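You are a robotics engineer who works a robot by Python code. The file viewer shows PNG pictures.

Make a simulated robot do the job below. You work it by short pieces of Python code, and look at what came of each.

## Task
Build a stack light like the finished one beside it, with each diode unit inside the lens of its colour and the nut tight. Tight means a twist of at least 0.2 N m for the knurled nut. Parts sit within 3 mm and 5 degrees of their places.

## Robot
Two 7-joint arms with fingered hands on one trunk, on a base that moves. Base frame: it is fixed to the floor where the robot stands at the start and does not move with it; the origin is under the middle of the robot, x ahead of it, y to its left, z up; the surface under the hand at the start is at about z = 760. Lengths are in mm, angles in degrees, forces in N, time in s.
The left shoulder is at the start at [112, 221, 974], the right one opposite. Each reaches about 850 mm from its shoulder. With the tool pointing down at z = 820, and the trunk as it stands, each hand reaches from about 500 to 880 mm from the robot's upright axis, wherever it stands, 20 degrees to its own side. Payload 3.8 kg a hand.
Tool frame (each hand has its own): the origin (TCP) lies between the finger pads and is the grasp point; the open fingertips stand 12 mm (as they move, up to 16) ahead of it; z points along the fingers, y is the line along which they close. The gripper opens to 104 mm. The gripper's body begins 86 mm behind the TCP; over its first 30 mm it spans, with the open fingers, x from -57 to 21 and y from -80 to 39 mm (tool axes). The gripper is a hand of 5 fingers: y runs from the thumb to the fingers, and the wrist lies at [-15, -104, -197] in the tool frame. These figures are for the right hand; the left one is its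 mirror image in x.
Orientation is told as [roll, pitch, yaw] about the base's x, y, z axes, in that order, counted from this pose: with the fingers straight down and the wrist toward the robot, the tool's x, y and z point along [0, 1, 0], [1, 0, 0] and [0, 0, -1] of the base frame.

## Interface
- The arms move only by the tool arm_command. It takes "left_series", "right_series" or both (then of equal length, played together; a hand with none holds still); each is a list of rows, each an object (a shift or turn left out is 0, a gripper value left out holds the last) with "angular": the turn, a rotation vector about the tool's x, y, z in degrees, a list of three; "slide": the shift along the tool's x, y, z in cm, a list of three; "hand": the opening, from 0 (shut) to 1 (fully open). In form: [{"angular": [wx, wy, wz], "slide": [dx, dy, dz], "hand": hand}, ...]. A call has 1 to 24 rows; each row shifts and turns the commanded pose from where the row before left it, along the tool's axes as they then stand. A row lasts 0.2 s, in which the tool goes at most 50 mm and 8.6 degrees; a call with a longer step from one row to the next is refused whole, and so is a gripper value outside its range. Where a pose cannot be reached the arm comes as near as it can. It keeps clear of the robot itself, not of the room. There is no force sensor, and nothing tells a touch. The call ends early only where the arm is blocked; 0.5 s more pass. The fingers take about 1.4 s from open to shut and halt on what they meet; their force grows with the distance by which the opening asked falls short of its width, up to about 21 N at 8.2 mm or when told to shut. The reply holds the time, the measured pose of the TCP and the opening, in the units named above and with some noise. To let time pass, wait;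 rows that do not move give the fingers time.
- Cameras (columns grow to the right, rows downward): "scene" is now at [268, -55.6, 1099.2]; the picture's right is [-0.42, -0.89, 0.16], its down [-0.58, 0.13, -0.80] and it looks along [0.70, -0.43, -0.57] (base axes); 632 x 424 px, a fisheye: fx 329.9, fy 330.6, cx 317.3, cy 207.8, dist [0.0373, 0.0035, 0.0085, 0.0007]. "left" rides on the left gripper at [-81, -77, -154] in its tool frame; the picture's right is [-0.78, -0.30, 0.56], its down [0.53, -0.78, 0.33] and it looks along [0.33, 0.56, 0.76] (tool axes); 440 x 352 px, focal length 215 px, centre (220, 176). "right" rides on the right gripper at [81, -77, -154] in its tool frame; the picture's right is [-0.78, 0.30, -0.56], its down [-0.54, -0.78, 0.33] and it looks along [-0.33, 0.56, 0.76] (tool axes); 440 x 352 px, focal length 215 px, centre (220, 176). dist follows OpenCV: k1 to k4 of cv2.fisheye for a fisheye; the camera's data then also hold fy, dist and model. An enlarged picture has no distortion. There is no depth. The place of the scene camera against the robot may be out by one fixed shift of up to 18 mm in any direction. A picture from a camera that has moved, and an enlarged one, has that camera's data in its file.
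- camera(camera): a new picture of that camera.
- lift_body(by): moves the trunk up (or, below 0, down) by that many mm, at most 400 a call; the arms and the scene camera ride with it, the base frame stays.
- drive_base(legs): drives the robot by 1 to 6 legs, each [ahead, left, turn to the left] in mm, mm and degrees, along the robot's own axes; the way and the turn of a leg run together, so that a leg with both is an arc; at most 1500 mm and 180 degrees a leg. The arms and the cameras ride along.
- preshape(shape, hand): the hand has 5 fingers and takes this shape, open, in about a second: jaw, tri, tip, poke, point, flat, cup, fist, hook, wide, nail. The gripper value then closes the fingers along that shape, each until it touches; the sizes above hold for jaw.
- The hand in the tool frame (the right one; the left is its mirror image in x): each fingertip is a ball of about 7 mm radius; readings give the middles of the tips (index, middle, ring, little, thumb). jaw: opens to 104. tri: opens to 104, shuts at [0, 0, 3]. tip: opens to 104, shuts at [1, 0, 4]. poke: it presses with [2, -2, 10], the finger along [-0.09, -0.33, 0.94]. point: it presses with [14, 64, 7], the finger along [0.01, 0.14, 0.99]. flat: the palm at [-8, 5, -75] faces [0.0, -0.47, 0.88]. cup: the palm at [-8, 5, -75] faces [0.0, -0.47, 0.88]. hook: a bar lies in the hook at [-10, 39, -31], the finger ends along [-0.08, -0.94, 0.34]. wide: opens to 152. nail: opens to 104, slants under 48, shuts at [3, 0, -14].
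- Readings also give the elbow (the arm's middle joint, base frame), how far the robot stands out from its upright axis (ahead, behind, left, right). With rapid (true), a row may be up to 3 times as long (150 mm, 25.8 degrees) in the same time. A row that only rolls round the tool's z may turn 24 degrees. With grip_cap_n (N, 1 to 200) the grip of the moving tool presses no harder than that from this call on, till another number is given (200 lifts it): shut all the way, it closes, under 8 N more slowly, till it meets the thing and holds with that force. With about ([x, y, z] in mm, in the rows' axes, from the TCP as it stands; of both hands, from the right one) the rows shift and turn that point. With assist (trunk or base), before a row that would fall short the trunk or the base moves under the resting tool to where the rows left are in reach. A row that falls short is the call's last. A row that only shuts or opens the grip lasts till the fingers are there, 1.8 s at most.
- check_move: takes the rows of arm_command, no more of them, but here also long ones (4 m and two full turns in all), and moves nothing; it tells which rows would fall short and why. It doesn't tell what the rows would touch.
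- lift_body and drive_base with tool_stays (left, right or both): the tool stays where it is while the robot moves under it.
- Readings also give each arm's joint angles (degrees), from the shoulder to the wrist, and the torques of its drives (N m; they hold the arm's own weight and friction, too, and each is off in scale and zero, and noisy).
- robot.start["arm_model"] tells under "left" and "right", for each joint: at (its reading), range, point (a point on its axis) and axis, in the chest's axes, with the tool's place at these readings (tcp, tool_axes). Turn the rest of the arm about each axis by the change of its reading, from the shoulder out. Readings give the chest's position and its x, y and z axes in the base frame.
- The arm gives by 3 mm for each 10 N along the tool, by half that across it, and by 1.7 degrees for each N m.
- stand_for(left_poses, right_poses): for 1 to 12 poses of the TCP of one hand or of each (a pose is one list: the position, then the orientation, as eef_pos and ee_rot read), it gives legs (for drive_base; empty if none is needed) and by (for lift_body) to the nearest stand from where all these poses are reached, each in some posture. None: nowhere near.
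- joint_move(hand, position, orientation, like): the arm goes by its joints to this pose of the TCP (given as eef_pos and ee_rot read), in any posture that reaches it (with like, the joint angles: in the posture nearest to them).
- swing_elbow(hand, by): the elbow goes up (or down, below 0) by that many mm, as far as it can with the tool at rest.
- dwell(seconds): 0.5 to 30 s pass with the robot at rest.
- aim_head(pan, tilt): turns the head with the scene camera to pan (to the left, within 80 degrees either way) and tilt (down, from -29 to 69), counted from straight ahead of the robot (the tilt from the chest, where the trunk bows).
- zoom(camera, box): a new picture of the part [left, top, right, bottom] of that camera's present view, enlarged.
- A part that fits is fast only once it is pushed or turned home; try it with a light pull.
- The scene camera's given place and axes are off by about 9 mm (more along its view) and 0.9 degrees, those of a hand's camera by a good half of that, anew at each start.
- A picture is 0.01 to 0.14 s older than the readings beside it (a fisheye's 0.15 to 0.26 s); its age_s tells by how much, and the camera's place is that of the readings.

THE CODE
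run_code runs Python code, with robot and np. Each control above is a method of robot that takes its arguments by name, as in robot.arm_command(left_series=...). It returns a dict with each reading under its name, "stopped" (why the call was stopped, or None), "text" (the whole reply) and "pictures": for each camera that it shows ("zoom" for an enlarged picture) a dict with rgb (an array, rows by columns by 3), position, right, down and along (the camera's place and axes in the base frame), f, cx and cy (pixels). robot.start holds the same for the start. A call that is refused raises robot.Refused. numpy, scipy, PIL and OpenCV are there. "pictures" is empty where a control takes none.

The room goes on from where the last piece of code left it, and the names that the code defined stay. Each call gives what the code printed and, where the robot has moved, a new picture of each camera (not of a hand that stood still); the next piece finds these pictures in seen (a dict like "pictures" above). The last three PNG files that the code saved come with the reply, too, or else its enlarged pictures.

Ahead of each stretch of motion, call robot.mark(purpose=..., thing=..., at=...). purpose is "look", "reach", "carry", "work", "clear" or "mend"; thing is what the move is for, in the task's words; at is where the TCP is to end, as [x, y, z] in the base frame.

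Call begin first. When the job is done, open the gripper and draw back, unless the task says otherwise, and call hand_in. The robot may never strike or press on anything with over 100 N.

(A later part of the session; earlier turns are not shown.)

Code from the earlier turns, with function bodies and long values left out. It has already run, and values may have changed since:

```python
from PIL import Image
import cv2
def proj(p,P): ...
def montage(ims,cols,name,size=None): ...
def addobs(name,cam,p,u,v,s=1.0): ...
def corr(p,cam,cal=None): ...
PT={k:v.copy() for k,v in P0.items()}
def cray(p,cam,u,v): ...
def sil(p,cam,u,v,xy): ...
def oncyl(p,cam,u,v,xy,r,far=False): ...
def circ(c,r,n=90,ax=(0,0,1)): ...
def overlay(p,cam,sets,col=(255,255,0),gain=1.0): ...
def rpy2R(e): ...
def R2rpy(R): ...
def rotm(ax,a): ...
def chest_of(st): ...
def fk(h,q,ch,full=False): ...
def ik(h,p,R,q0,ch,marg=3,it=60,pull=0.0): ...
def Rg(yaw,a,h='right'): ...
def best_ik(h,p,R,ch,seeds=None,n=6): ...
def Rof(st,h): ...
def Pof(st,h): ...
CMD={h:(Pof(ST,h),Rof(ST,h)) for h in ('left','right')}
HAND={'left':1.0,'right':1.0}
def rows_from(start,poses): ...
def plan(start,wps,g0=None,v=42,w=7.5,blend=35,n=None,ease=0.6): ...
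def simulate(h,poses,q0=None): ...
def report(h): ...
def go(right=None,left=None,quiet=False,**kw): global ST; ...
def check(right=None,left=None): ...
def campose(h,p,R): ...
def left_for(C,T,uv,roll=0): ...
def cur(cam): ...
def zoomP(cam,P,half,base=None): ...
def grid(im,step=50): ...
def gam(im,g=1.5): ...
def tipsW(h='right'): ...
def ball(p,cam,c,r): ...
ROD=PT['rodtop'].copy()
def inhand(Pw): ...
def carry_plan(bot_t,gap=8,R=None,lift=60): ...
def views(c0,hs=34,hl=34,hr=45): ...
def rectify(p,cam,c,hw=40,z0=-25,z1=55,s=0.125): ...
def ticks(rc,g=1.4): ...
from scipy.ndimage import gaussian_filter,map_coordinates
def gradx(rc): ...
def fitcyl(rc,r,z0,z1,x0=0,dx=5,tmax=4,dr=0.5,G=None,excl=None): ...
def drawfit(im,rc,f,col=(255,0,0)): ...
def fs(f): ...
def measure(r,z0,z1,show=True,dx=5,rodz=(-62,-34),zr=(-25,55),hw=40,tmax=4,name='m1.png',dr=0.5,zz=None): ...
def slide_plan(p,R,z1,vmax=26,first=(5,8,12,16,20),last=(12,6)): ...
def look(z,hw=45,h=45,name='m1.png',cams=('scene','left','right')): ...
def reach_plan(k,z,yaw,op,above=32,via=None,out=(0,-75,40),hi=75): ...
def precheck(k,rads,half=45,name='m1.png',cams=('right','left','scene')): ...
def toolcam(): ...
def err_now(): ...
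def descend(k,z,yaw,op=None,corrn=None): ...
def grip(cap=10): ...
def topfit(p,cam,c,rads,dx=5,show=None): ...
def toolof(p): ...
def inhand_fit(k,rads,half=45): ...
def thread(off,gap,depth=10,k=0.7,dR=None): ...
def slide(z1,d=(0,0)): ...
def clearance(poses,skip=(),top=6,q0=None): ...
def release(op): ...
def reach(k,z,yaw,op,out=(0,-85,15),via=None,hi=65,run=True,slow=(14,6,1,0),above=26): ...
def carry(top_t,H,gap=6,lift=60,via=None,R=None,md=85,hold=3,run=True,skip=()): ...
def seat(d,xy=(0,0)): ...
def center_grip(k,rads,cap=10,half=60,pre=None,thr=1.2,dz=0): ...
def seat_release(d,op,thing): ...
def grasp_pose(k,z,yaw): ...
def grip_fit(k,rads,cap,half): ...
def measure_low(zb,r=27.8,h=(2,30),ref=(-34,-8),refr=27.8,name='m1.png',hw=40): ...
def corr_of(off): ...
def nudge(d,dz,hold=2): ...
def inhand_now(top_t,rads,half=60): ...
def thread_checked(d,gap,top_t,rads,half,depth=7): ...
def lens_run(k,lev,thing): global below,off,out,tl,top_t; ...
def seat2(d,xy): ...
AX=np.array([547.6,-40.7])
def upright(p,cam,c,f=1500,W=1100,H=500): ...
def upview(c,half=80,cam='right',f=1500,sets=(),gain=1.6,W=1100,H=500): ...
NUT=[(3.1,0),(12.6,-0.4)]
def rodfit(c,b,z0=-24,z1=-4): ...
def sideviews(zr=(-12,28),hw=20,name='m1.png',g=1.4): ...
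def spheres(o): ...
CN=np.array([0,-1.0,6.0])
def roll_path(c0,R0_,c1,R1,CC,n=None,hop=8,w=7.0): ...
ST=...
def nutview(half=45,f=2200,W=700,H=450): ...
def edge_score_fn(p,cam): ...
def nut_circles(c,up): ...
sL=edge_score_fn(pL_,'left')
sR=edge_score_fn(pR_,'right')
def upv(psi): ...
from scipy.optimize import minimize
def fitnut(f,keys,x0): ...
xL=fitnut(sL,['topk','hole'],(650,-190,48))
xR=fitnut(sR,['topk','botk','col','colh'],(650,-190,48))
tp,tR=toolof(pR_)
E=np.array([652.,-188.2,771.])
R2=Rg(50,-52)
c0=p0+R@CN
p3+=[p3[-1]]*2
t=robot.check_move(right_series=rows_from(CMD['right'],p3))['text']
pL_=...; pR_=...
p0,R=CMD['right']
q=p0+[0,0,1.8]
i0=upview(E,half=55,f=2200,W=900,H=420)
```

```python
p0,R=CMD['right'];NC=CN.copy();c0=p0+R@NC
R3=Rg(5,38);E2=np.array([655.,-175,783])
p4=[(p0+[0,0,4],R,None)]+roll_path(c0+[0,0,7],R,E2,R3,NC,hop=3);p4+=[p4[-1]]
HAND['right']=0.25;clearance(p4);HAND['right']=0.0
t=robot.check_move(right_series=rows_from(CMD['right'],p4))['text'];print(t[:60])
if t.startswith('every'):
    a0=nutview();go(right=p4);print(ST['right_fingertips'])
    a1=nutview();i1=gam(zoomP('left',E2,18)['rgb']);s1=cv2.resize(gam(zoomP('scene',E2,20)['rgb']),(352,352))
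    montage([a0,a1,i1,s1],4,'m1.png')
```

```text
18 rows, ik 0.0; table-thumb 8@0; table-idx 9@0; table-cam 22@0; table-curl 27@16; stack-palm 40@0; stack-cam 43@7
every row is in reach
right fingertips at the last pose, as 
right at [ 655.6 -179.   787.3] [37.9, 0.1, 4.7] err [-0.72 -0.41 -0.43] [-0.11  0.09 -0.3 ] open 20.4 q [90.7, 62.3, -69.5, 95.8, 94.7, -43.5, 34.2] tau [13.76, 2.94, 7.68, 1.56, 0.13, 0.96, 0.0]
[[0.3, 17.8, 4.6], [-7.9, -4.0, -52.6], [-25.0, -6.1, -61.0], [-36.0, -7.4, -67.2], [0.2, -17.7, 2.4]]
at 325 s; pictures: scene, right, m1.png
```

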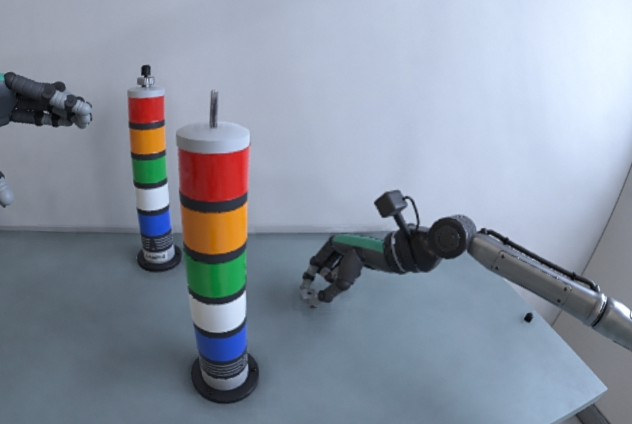

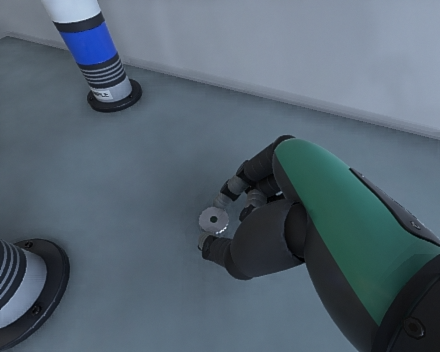

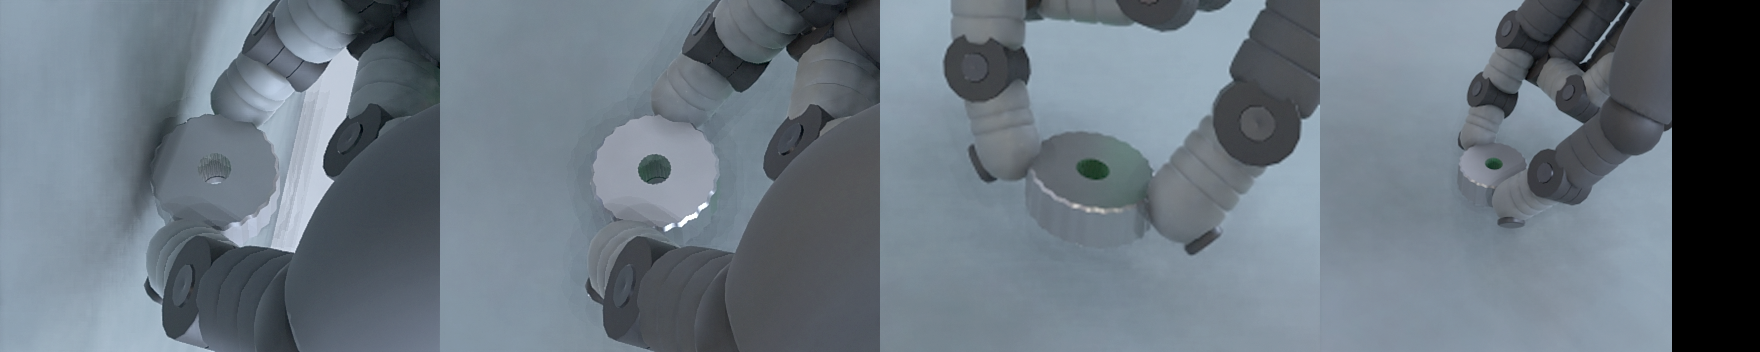

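```python
p0,R=CMD['right']
# nut bottom is about 12.2 mm below the pinch line
dz=(Pof(ST,'right')+R@CN)[2]-12.2-758+0.3;print(dz)
go(right=[(p0+[0,0,-dz*f],R,None) for f in (0.35,0.7,0.9,1,1)])
release(0.40)
c0=Pof(ST,'right')+R@CN
p=zoomP('right',c0,40);c=topfit(p,'right',np.r_[c0[:2],772.2],NUT,dx=4);tp,tR=toolof(p);print(c,c-tp)
PT['nut']=np.r_[(Pof(ST,'right')+c-tp)[:2]*0.5+c[:2]*0.5,772.2];print(PT['nut'])
p0,R=CMD['right'];Rv=Rg(5,0)
p5=roll_path(p0+R@CN,R,np.r_[PT['nut'][:2],767.3]+[1.0,0.6,0],Rv,CN,hop=4);p5+=[p5[-1]]*2
go(right=p5);err_now()
p=zoomP('right',PT['nut'],45);tp,tR=toolof(p);c=topfit(p,'right',PT['nut'],NUT,dx=4);print('nut top in tool',tR.T@(c-tp),ST['right_fingertips'])
montage([overlay(p,'right',[circ(c+[0,0,dz],r,int(12+2*r)) for r,dz in NUT],gain=1.3),gam(zoomP('left',PT['nut'],20)['rgb']),cv2.resize(gam(zoomP('scene',PT['nut'],20)['rgb']),(352,352))],3,'m1.png')
```

```text
12.671935478359547
right at [ 654.6 -179.2  775.4] [37.7, 0.0, 4.8] err [-1.72 -0.61  0.34] [-0.3  -0.03 -0.2 ] open 20.4 q [89.4, 62.2, -69.7, 95.5, 94.5, -42.2, 33.4] tau [13.31, 3.16, 8.08, 1.44, 0.27, 0.98, -0.02]
[ 655.88 -177.33  772.2 ] [-0.33  3.1  -3.17]
[ 655.08 -176.71  772.2 ]
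right at [ 656.5 -175.2  772.8] [-0.2, 0.1, 4.9] err [-0.57  0.83 -0.5 ] [-0.21  0.08 -0.1 ] open 39.8 q [104.0, 51.0, -80.5, 101.2, 58.9, -68.9, 48.8] tau [14.79, 0.33, 7.4, 0.71, -0.37, 0.55, -0.02]
err cam [-1.66 -0.53 -0.77] err reading [-0.57  0.83 -0.5 ]
nut top in tool [-1.06 -1.86  0.33] [[0.0, 27.8, 3.2], [-7.9, -4.0, -46.8], [-25.1, -7.6, -55.7], [-37.1, -8.0, -61.2], [-0.1, -29.1, 3.3]]
at 329 s; pictures: scene, right, m1.png
```

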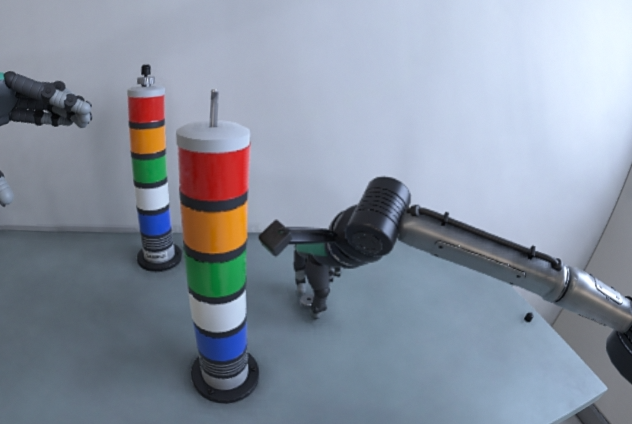

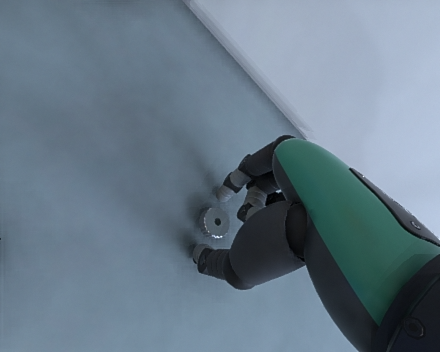

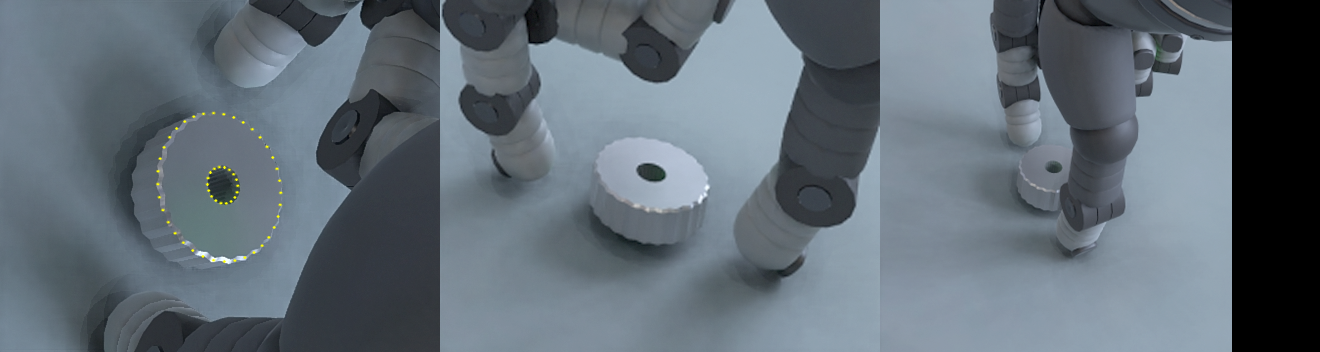

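```python
PT['nut']=c.copy()
p0,R=CMD['right']
go(right=[(p0,R,0.0)]+[(p0,R,None)]*4,grip_cap_n=3.5);print(ST['right_fingertips'])
top_t=inhand_fit('nut',NUT,half=45);print(top_t);a0=nutview()
robot.mark(purpose='carry',thing='knurled nut',at=[548,-40,1096])
go(right=[(p0+[0,-z*0.2,z],R,None) for z in (3,9,17,26,35,42,45)]);print(ST['right_fingertips'],inhand_now(top_t,NUT,45))
montage([a0,nutview(),gam(zoomP('left',PT['nut']+[0,-9,45],20)['rgb'])],3,'m1.png')
```

```text
right at [ 656.8 -175.   773.1] [-0.2, 0.0, 4.9] err [-0.27  1.03 -0.2 ] [-0.2  -0.02 -0.1 ] open 14.6 q [103.9, 50.9, -80.4, 101.2, 58.9, -68.8, 48.8] tau [12.91, 0.12, 6.4, 0.22, -0.4, 0.43, 0.0]
[[-0.2, 16.7, 5.3], [-8.2, -4.3, -54.5], [-25.0, -5.9, -60.6], [-35.6, -6.7, -67.5], [-0.6, -19.5, 4.2]]
moved [1.  0.1 0. ]
[-1.18 -1.14  0.76]
right at [ 656.  -185.4  816.8] [-0.2, 0.1, 4.9] err [-1.07 -0.37 -1.5 ] [-0.21  0.08 -0.1 ] open 14.5 q [107.1, 51.6, -77.2, 100.8, 63.1, -73.1, 45.5] tau [15.03, -0.04, 7.49, 0.37, -0.45, 0.52, 0.02]
[[-0.2, 16.7, 5.3], [-8.2, -4.3, -54.5], [-25.0, -5.9, -60.6], [-35.6, -6.7, -67.5], [-0.6, -19.5, 4.2]] [-0.02  0.1 ]
at 333 s; pictures: scene, right, m0.png, m1.png
```

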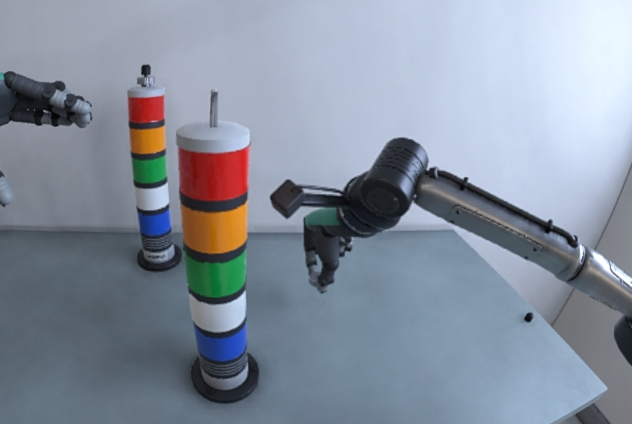

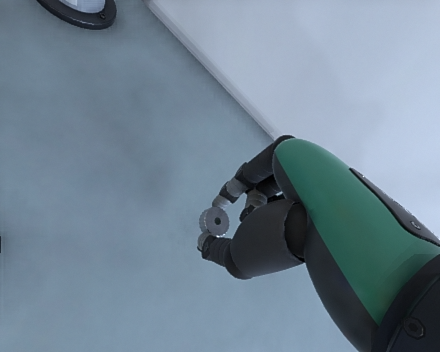

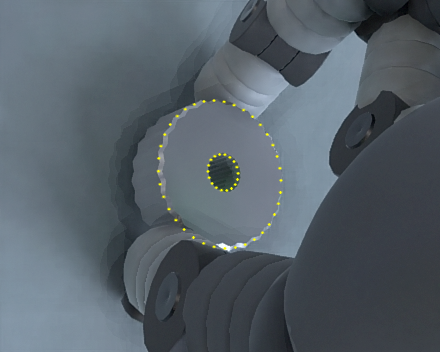

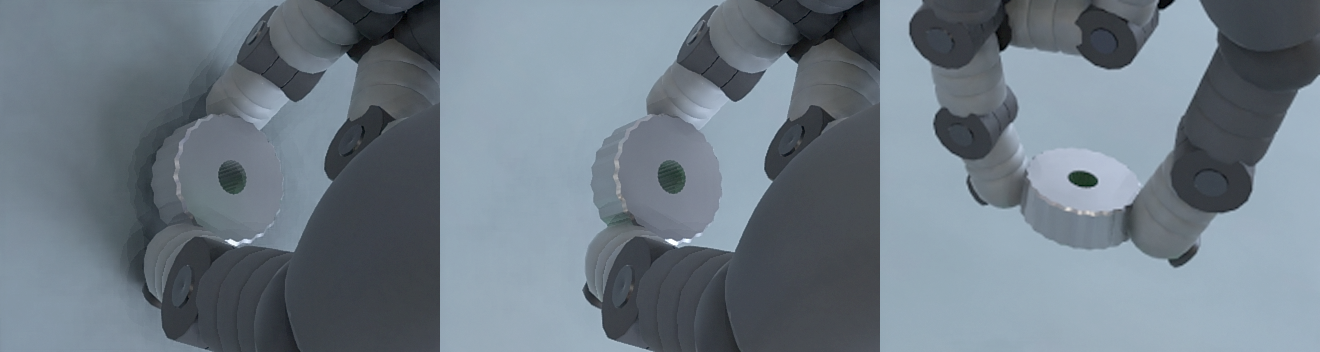

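```python
Rc_=Rg(5,0);p0,R=CMD['right']
end=np.r_[AX,ROD[2]+6+14.2]-Rc_@top_t
pr=plan(CMD['right'],[(np.array([650,-190,960.]),R),(end+[38,-55,14],Rc_),(end+[0,0,10],Rc_),(end,Rc_)],v=26,blend=40,ease=0.45);pr+=[pr[-1]]*3
HAND['right']=0.25;clearance(pr);HAND['right']=0.0
go(right=pr);print(ST['right_fingertips'],inhand_now(top_t,NUT,45))
o=sideviews()
for c in o: print(c,fs(rodfit(c,cur(c))))
```

```text
20 rows, ik 0.0; stack-cam 10@0; rod-thumb 15@16; rod-idx 17@16; rod-cam 35@0; stack-idx 35@16; stack-thumb 35@16
right at [ 548.1  -38.3 1101.6] [-0.2, 0.1, 4.9] err [-0.54  1.13 -0.84] [-0.21  0.08 -0.1 ] open 14.8 q [140.8, 25.0, -69.9, 86.7, 83.4, -103.9, 55.6] tau [12.99, 0.52, 5.36, -2.57, -0.57, 0.46, -0.01]
[[-0.2, 16.7, 5.3], [-8.2, -4.3, -54.5], [-25.0, -5.9, -60.6], [-35.6, -6.7, -67.5], [-0.6, -19.5, 4.2]] [ 0.1  -0.02]
scene x -1.62 t 0.0 R 2.60
left x -0.96 t 0.0 R 2.65
at 338 s; pictures: scene, right, m1.png
```

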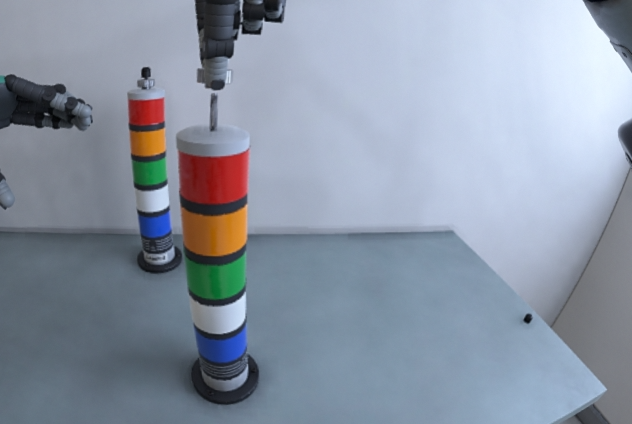

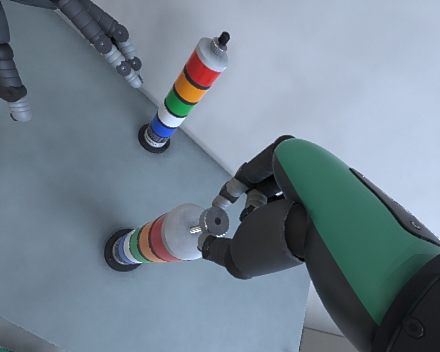

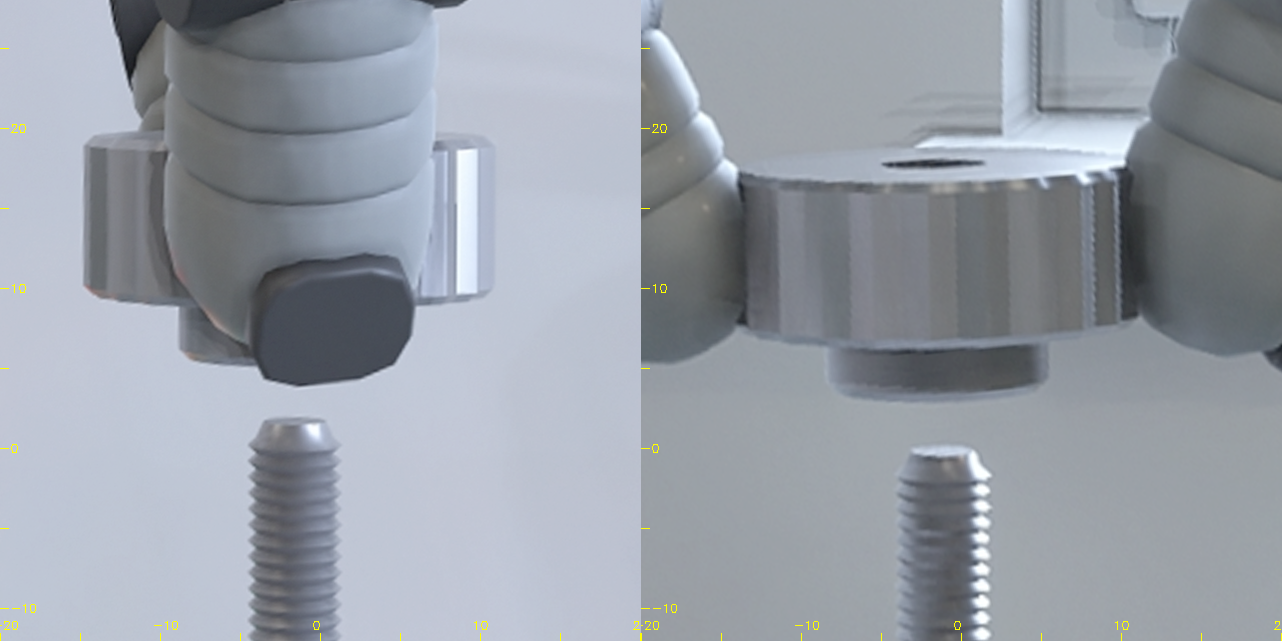

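```python
p0,R=CMD['right'];q=p0+[-0.2,0.1,0]
go(right=[(q+[0,0,-z],R,None) for z in (1.5,3,4.3,5.5,6.5,6.5,6.5)]);print(ST['right_fingertips'],inhand_now(top_t,NUT,45))
o=sideviews(zr=(-16,22))
```

```text
right at [ 548.8  -40.7 1094.4] [-0.2, 0.1, 4.9] err [ 0.36 -1.37 -1.54] [-0.21  0.08 -0.1 ] open 18.3 q [140.1, 25.5, -70.0, 88.0, 83.2, -103.6, 56.3] tau [12.84, -0.09, 5.31, -2.27, -0.53, 0.36, 0.03]
[[-0.5, 15.8, 3.6], [-8.2, -4.3, -54.5], [-25.0, -5.9, -60.6], [-35.6, -6.7, -67.5], [-0.7, -20.4, 3.0]] [-0.38 -0.98]
at 339 s; pictures: scene, right, m1.png
```

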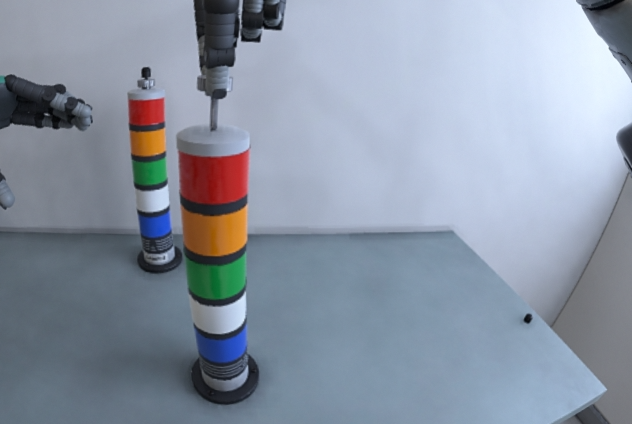

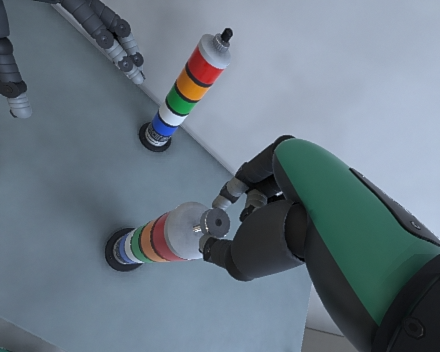

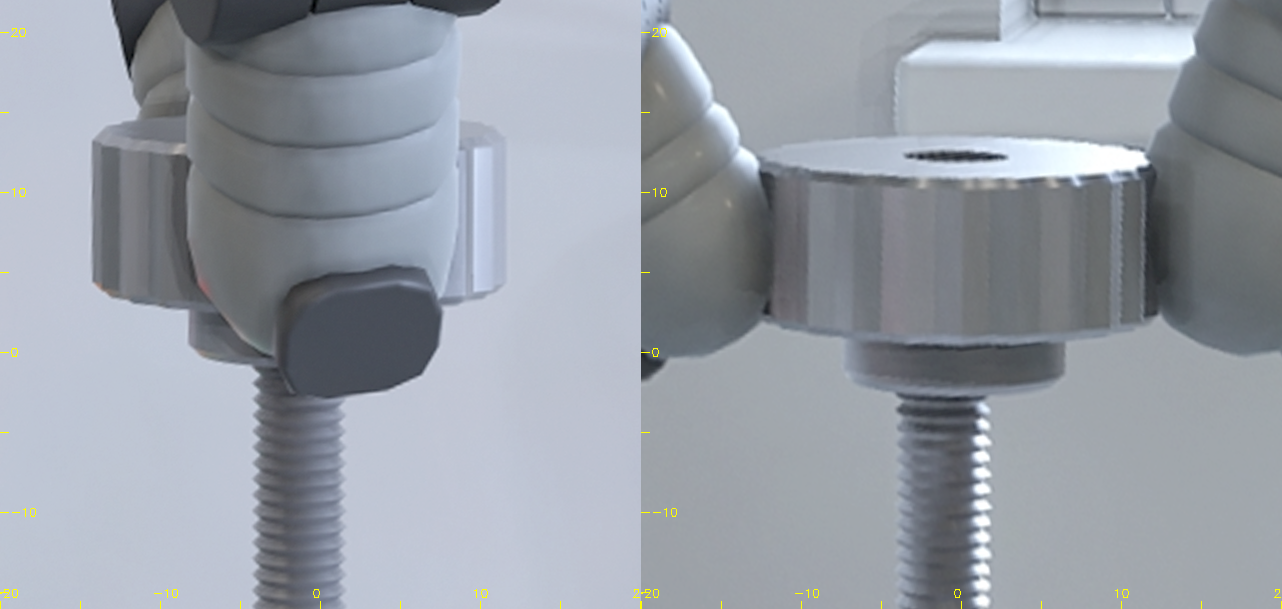

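```python
AXN=np.array([547.7,-40.5]);NA=np.array([-1.2,-1.1,0])
def yaw_of(R): return np.degrees(np.arctan2(R[1,1],R[0,1]))
def turn_rows(y0,y1,z0,z1,n,hand=None,ease=True):
    wt=np.ones(n)
    if ease and n>2: wt[0]=wt[-1]=0.6
    out=[]
    for t in np.cumsum(wt)/wt.sum():
        R=Rg(y0+(y1-y0)*t,0);out.append((np.r_[AXN,z0+(z1-z0)*t]-R@NA,R,hand))
    return out
p0,R=CMD['right'];print(p0,turn_rows(5,5,p0[2],p0[2],1)[0][0])
for y1 in (-40,-50,-60):
    print(y1,robot.check_move(right_series=rows_from(CMD['right'],turn_rows(5,y1,p0[2],p0[2],10)))['text'][:200])
for y1 in (110,120,130):
    print(y1,robot.check_move(right_series=rows_from(CMD['right'],turn_rows(5,y1,p0[2],p0[2],18)))['text'][:200])
robot.mark(purpose='work',thing='knurled nut',at=[548,-40,1095])
pr=turn_rows(5,-40,p0[2],p0[2]-0.2,7);go(right=pr+[pr[-1]]);print(ST['right_fingertips'])
o=sideviews(zr=(-16,22))
```

```text
[ 548.44  -39.33 1095.94] [ 548.69  -39.21 1095.94]
-40 every row is in reach
right fingertips at the last pose, as now bent (base frame): [[560.0, -50.0, 1091.0], [540.0, -43.0, 1148.0], [527.0, -55.0, 1156.0], [520.0, -62.0, 1162.0], [532.0, -27.0, 1091.
-50 every row is in reach
right fingertips at the last pose, as now bent (base frame): [[558.0, -52.0, 1091.0], [539.0, -41.0, 1148.0], [525.0, -51.0, 1156.0], [516.0, -57.0, 1162.0], [534.0, -25.0, 1091.
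-60 every row is in reach
right fingertips at the last pose, as now bent (base frame): [[556.0, -53.0, 1091.0], [539.0, -40.0, 1148.0], [523.0, -47.0, 1156.0], [513.0, -51.0, 1162.0], [537.0, -23.0, 1091.
110 every row is in reach
right fingertips at the last pose, as now bent (base frame): [[540.0, -24.0, 1090.0], [554.0, -40.0, 1148.0], [571.0, -36.0, 1155.0], [582.0, -33.0, 1161.0], [553.0, -57.0, 1092.
120 every row is in reach
right fingertips at the last pose, as now bent (base frame): [[537.0, -25.0, 1090.0], [554.0, -38.0, 1148.0], [570.0, -31.0, 1155.0], [580.0, -27.0, 1161.0], [556.0, -56.0, 1092.
130 every row is in reach
right fingertips at the last pose, as now bent (base frame): [[535.0, -28.0, 1090.0], [554.0, -38.0, 1148.0], [568.0, -28.0, 1155.0], [577.0, -22.0, 1161.0], [559.0, -55.0, 1092.
right at [ 547.2  -39.6 1093.8] [0.0, 0.1, -40.1] err [-2.11  0.69 -1.94] [ 0.06  0.08 -0.1 ] open 19.4 q [155.3, 13.3, -91.1, 75.4, 91.2, -115.4, 93.4] tau [12.56, 2.19, 5.14, -3.23, -0.46, 0.15, -0.03]
[[0.1, 17.4, 4.3], [-8.2, -4.3, -54.5], [-25.0, -5.9, -60.6], [-35.6, -6.7, -67.5], [0.2, -18.5, 3.4]]
at 341 s; pictures: scene, right, m1.png
```

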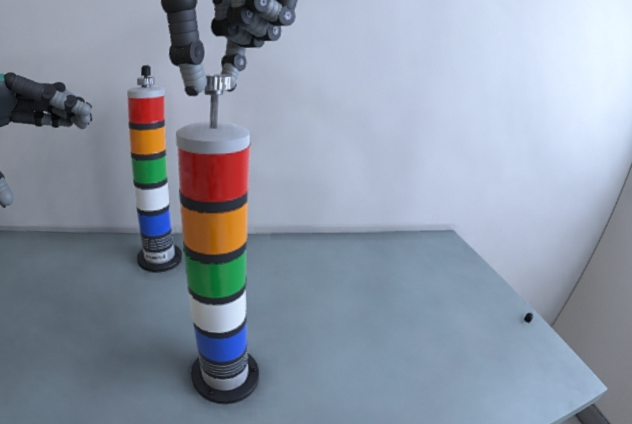

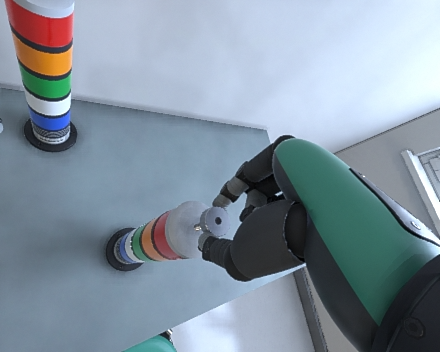

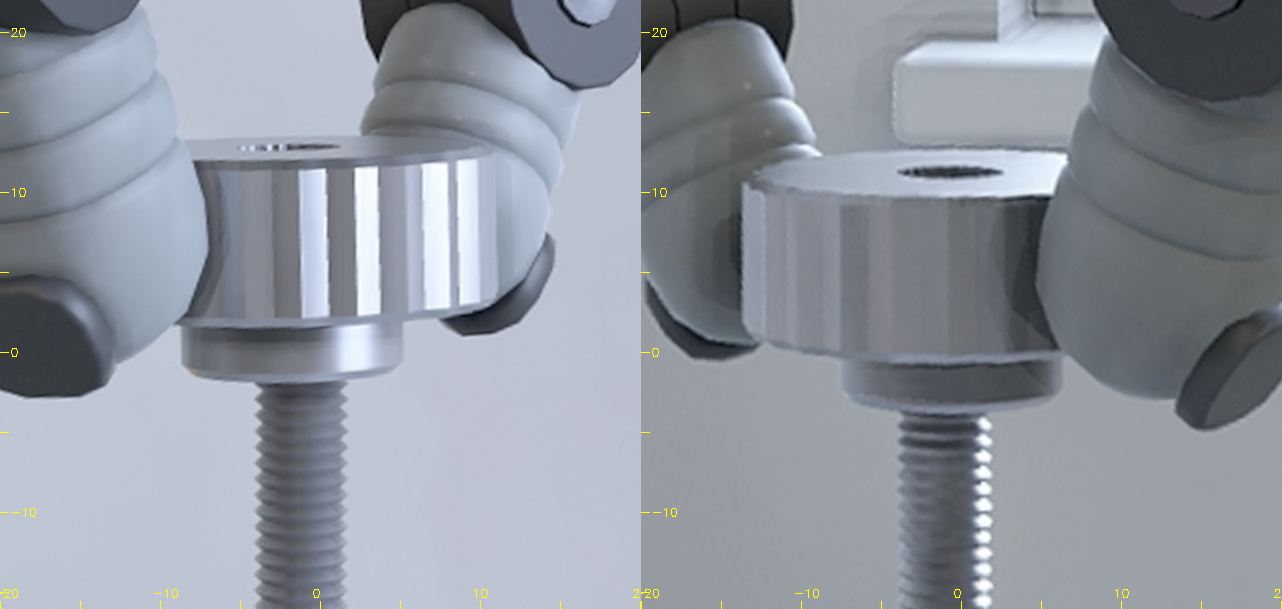

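```python
import inspect
print(ST['text'] if 'text' in ST else ST)
print(CMD['right'], HAND)
sideviews()
```

```text
time_s: 341.1
left_eef_pos: [614.1, 131.9, 1022.4]
left_ee_rot: [-47.3, -29.0, -34.4]
left_opening: 103.9
left_shape: jaw
left_fingertips: [[-5.0, 57.4, 2.7], [10.5, 59.4, 4.2], [28.2, 60.0, -0.3], [43.5, 57.5, -19.6], [-0.8, -58.7, 1.9]]
left_joint angles: [80.1, 39.4, -19.5, 86.8, 109.9, -71.9, 1.8]
left_joint torques: [11.6, 3.1, 7.0, 3.32, 0.7, 0.87, -0.03]
left_elbow: [326.7, 399.1, 872.9]
right_eef_pos: [547.2, -39.6, 1093.8]
right_ee_rot: [0.0, 0.1, -40.1]
right_opening: 19.4
right_shape: tip
right_fingertips: [[0.1, 17.4, 4.3], [-8.2, -4.3, -54.5], [-25.0, -5.9, -60.6], [-35.6, -6.7, -67.5], [0.2, -18.5, 3.4]]
right_joint angles: [155.3, 13.3, -91.1, 75.4, 91.2, -115.4, 93.4]
right_joint torques: [12.56, 2.19, 5.14, -3.23, -0.46, 0.15, -0.03]
right_elbow: [322.8, -260.9, 1169.7]
right joints allow a turn about the tool's z of: [30.0, -160.0]
trunk travel left (down, up): [-76.0, 381.0]
robot x, y, heading: [-0.1, -1.6, 0.2]
stands out: [697.0, 316.0, 472.0, 325.0]
chest position: [77.7, 1.0, 986.6]
chest axes: [[0.93, 0.0, -0.3675], [0.0, 1.0, 0.0002], [0.3675, -0.0002, 0.93]]
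head pan, tilt: [-17.9, 6.0]
(array([ 549.31,  -40.29, 1095.74]), array([[ 0.64,  0.77,  0.  ],
       [ 0.77, -0.64,  0.  ],
       [ 0.  ,  0.  , -1.  ]])) {'left': 1.0, 'right': 0.0}
at 341 s; pictures: m1.png
```

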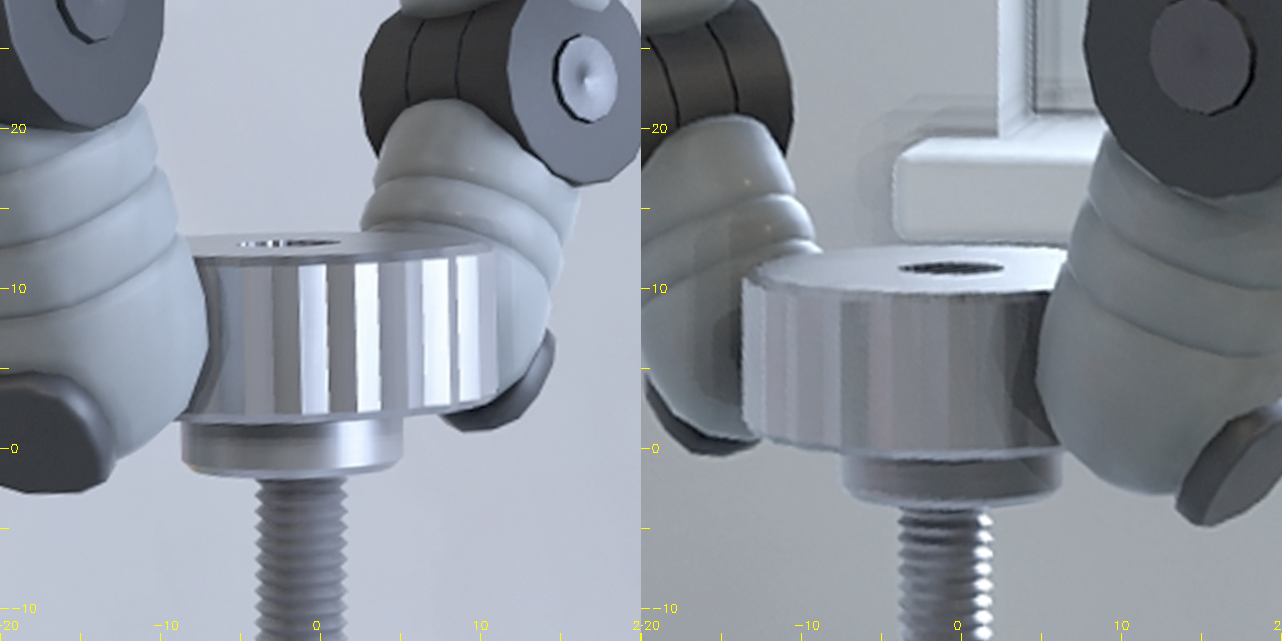

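```python
robot.mark(purpose='work',thing='knurled nut',at=[547.6,-40.7,1095])
p,R=CMD['right']
go(right=[(p,R,0.33)])
print(ST['right_opening'],ST['right_fingertips'])
o=sideviews()
pc=robot.camera(camera='scene')['pictures']['scene']
from PIL import Image
Image.fromarray(pc['rgb']).resize((1264,848),Image.LANCZOS).save('m2.png')
```

```text
right at [ 547.4  -39.  1093.6] [0.0, 0.1, -40.0] err [-1.91  1.29 -2.14] [0.06 0.08 0.  ] open 32.2 q [155.3, 13.3, -91.0, 75.4, 91.2, -115.4, 93.3] tau [12.6, 2.28, 4.53, -3.58, -0.58, -0.04, 0.03]
32.2 [[-0.5, 24.7, 3.8], [-8.5, -4.1, -48.5], [-25.4, -6.1, -56.4], [-35.7, -8.8, -62.0], [-0.4, -24.5, 3.4]]
at 343 s; pictures: scene, right, m1.png, m2.png
```

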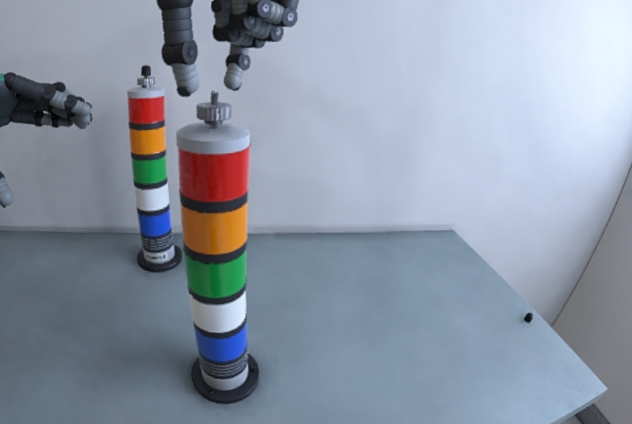

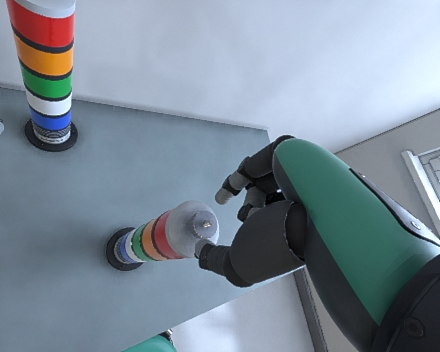

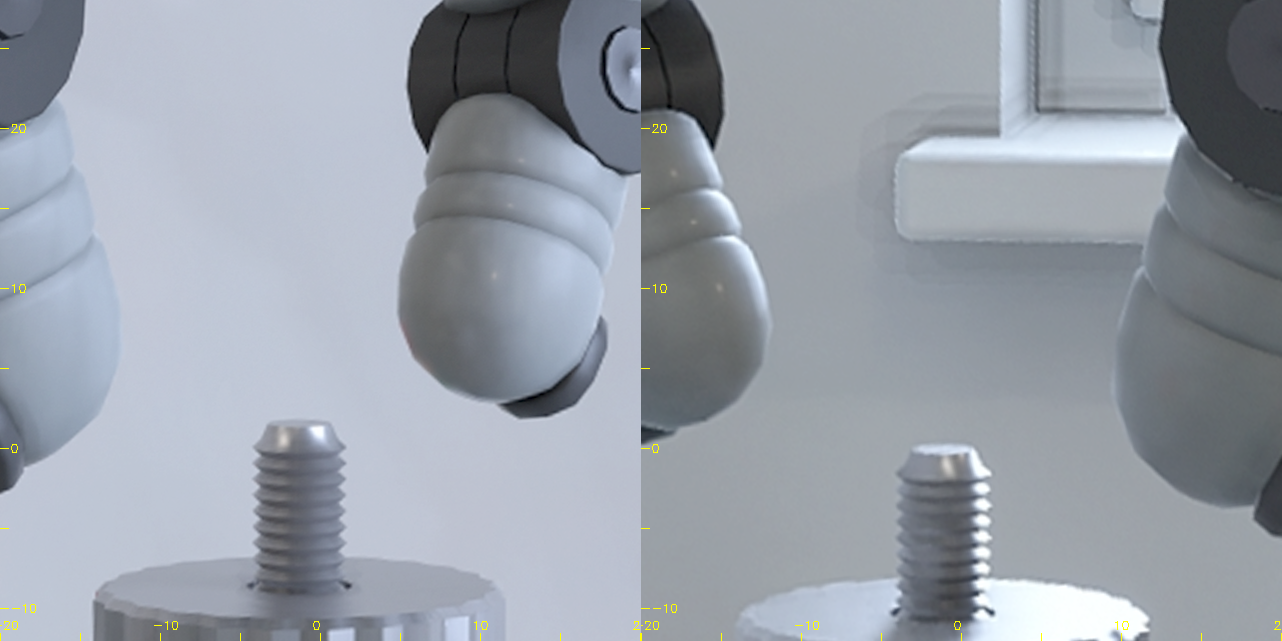

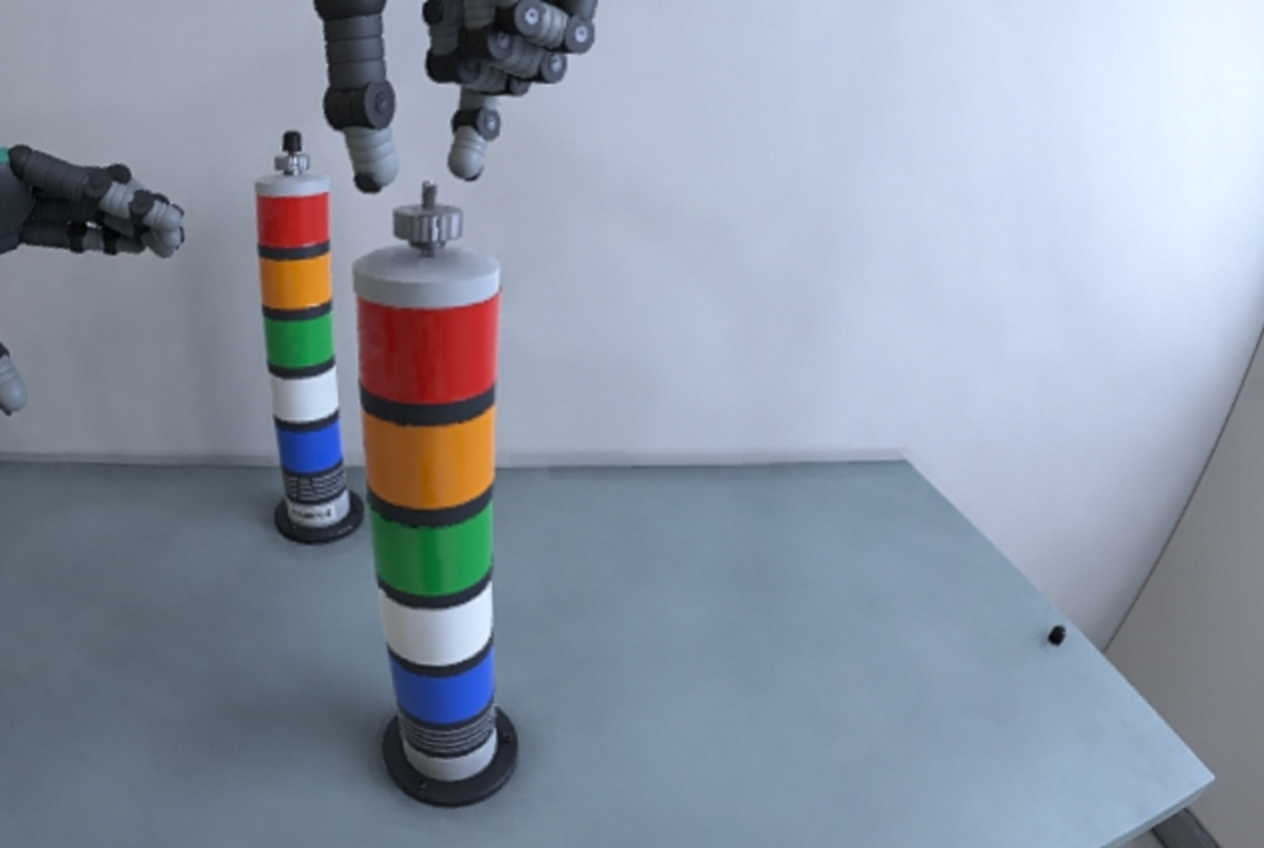

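```python
o=sideviews(zr=(-36,4))
p=zoomP('scene',np.array([805,62,1066.]),30)
Image.fromarray(p['rgb']).save('m2.png')
```

```text
at 343 s; pictures: m1.png, m2.png
```

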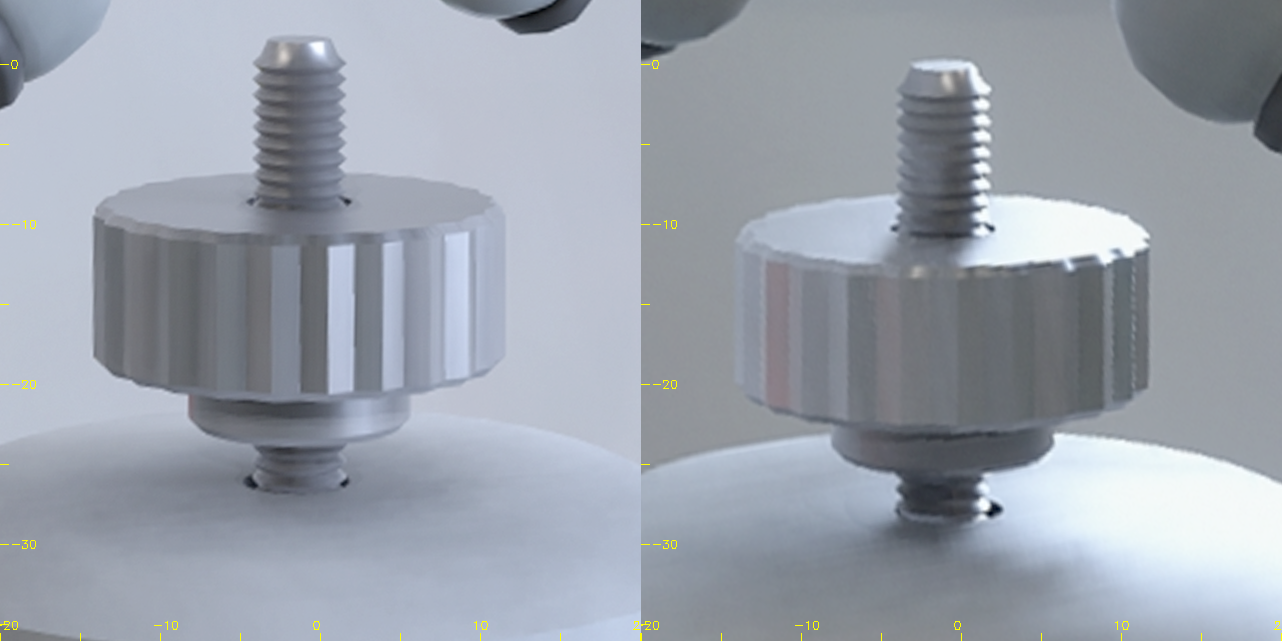

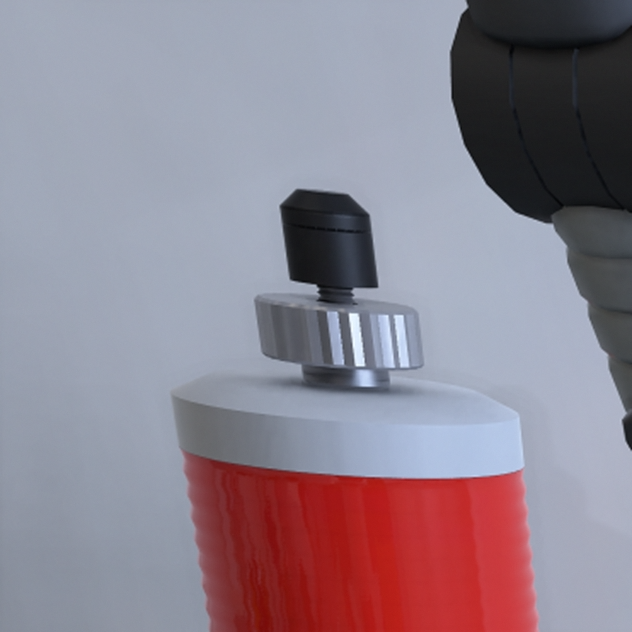

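```python
AXS=np.array([547.4,-40.7])
def roll_rows(y0,y1,z,n,hand=None,ease=0.6):
    wt=np.ones(n)
    if n>2: wt[0]=wt[-1]=ease
    return [(np.r_[AXS,z],Rg(y0+(y1-y0)*t,0),hand) for t in np.cumsum(wt)/wt.sum()]
p0=CMD['right'][0];zc=1073.5
ps=[]
for t,y in ((0.25,-34),(0.65,-26),(1.0,-18)):
    ps.append((p0+(np.r_[AXS,zc]-p0)*t,Rg(y,0),0.33))
ps+=roll_rows(-18,120,zc,7,0.33,0.65)
rows=rows_from(CMD['right'],ps)
for r_ in rows: print(r_)
print(robot.check_move(right_series=rows)['text'])
```

```text
{'slide': [-0.0387, -0.03, 0.5561], 'angular': [0.0, 0.0, -6.0], 'hand': 0.33}
{'slide': [-0.0565, -0.0543, 0.8897], 'angular': [0.0, 0.0, -8.0], 'hand': 0.33}
{'slide': [-0.0423, -0.0539, 0.7785], 'angular': [0.0, 0.0, -8.0], 'hand': 0.33}
{'slide': [0.0, 0.0, 0.0], 'angular': [0.0, 0.0, -14.2381], 'hand': 0.33}
{'slide': [0.0, 0.0, 0.0], 'angular': [0.0, 0.0, -21.9048], 'hand': 0.33}
{'slide': [0.0, 0.0, 0.0], 'angular': [0.0, 0.0, -21.9048], 'hand': 0.33}
{'slide': [0.0, 0.0, 0.0], 'angular': [0.0, 0.0, -21.9048], 'hand': 0.33}
{'slide': [0.0, 0.0, 0.0], 'angular': [0.0, 0.0, -21.9048], 'hand': 0.33}
{'slide': [0.0, 0.0, 0.0], 'angular': [0.0, 0.0, -21.9048], 'hand': 0.33}
{'slide': [0.0, 0.0, 0.0], 'angular': [0.0, 0.0, -14.2381], 'hand': 0.33}
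every row is in reach
right fingertips at the last pose, as now bent (base frame): [[534.0, -18.0, 1068.0], [556.0, -38.0, 1120.0], [571.0, -33.0, 1128.0], [582.0, -29.0, 1134.0], [559.0, -61.0, 1069.0]]
at 343 s; pictures: scene
```

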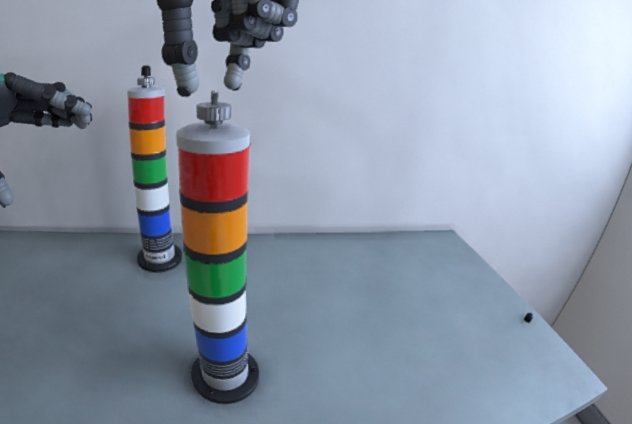

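```python
robot.mark(purpose='reach',thing='knurled nut',at=[547.4,-40.7,1073])
go(right=ps)
o=sideviews(zr=(-36,8),hw=32)
```

```text
right at [ 546.2  -39.6 1073. ] [-0.1, -0.2, 120.2] err [-1.2  1.1 -0.5] [0.22 0.01 0.2 ] open 32.5 q [130.3, 13.2, -61.5, 48.7, 123.5, -114.2, -60.9] tau [15.94, 0.63, 4.08, 1.02, 0.52, 0.46, 0.11]
at 345 s; pictures: scene, right, m1.png
```

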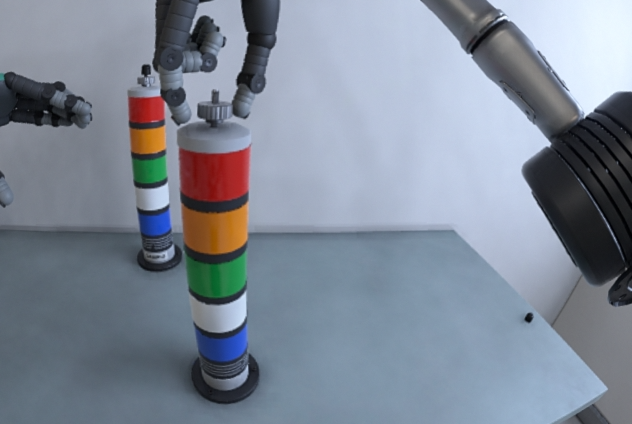

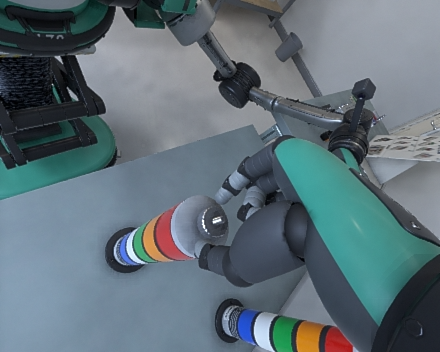

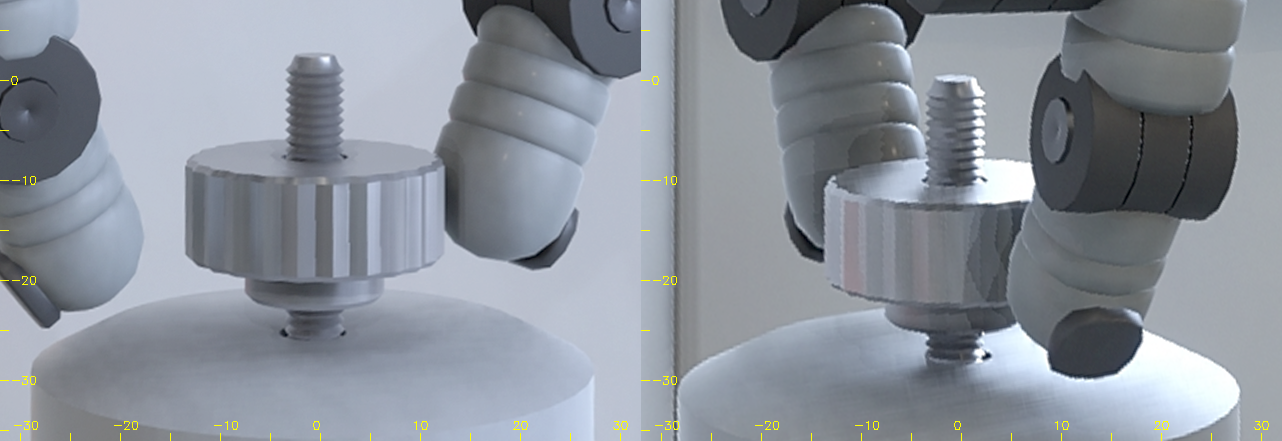

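```python
def nut_in_tool(ztop,save=None):
    p=zoomP('right',np.r_[AX,ztop],36);tp,tR=toolof(p)
    c=topfit(p,'right',np.r_[AX,ztop],[(3.3,0),(12.6,-0.4)],dx=5)
    if save:
        im=overlay(p,'right',[circ(c,12.6,48),circ(c,3.3,24)]) if False else gam(p['rgb'],1.3)
        q=corr(p,'right');from PIL import ImageDraw
        im=Image.fromarray(np.asarray(im)) if not isinstance(im,Image.Image) else im
        d=ImageDraw.Draw(im)
        for r_,dz in ((12.6,-0.4),(3.3,0)):
            for u,v in proj(q,circ(c+[0,0,dz],r_,36)): d.ellipse([u-1,v-1,u+1,v+1],fill=(255,0,0))
        for u,v in proj(q,circ(np.r_[c[:2],1081.5],2.0,12)): d.ellipse([u-1,v-1,u+1,v+1],fill=(0,255,0))
        im.save(save)
    return c,tR.T@(c-tp),tp
print(nut_in_tool(1071.4,'m1.png'))
```

```text
(array([ 547.22,  -43.48, 1071.4 ]), array([ 0.31, -2.25,  0.48]), array([ 546.35,  -41.38, 1071.88]))
at 345 s; pictures: m1.png
```

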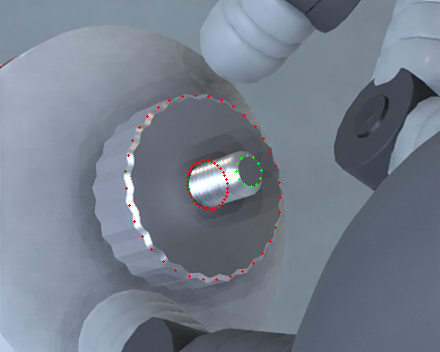

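```python
AXS=np.array([548.2,-42.1]);zc=1073.0
robot.mark(purpose='work',thing='knurled nut',at=[548,-42,1072])
ps=[(np.r_[AXS,zc],Rg(120,0),0.28),(np.r_[AXS,zc],Rg(120,0),0.0)]
go(right=ps,grip_cap_n=7);print(ST['right_fingertips'],ST['time_s'])
go(right=roll_rows(120,-35,zc,8,0.0,0.6));print(ST['right_fingertips'],ST['time_s'])
o=sideviews(zr=(-36,4))
```

```text
right at [ 547.2  -40.3 1070.6] [0.2, 0.1, 120.1] err [-1.   1.8 -2.4] [-0.19  0.12  0.1 ] open 22.9 q [130.1, 13.4, -61.5, 49.1, 123.4, -114.2, -60.7] tau [16.68, 0.89, 4.67, 0.31, 0.47, 0.34, 0.0]
[[-0.8, 15.7, 3.7], [-9.2, -3.2, -54.3], [-25.6, -7.0, -62.3], [-35.5, -7.8, -68.5], [-0.1, -18.6, 2.2]] 346.9
right at [ 548.3  -41.  1070.5] [0.1, 0.0, -35.1] err [ 0.1  1.1 -2.5] [ 0.08 -0.06 -0.1 ] open 22.9 q [153.7, 17.2, -91.1, 82.5, 90.8, -111.5, 93.0] tau [13.14, 1.13, 5.41, -4.22, -0.54, -0.14, -0.02]
[[0.0, 17.3, 3.8], [-8.4, -3.3, -58.1], [-24.6, -5.5, -64.3], [-36.1, -4.9, -71.0], [-0.1, -18.6, 2.2]] 349.0
at 349 s; pictures: scene, right, m1.png
```

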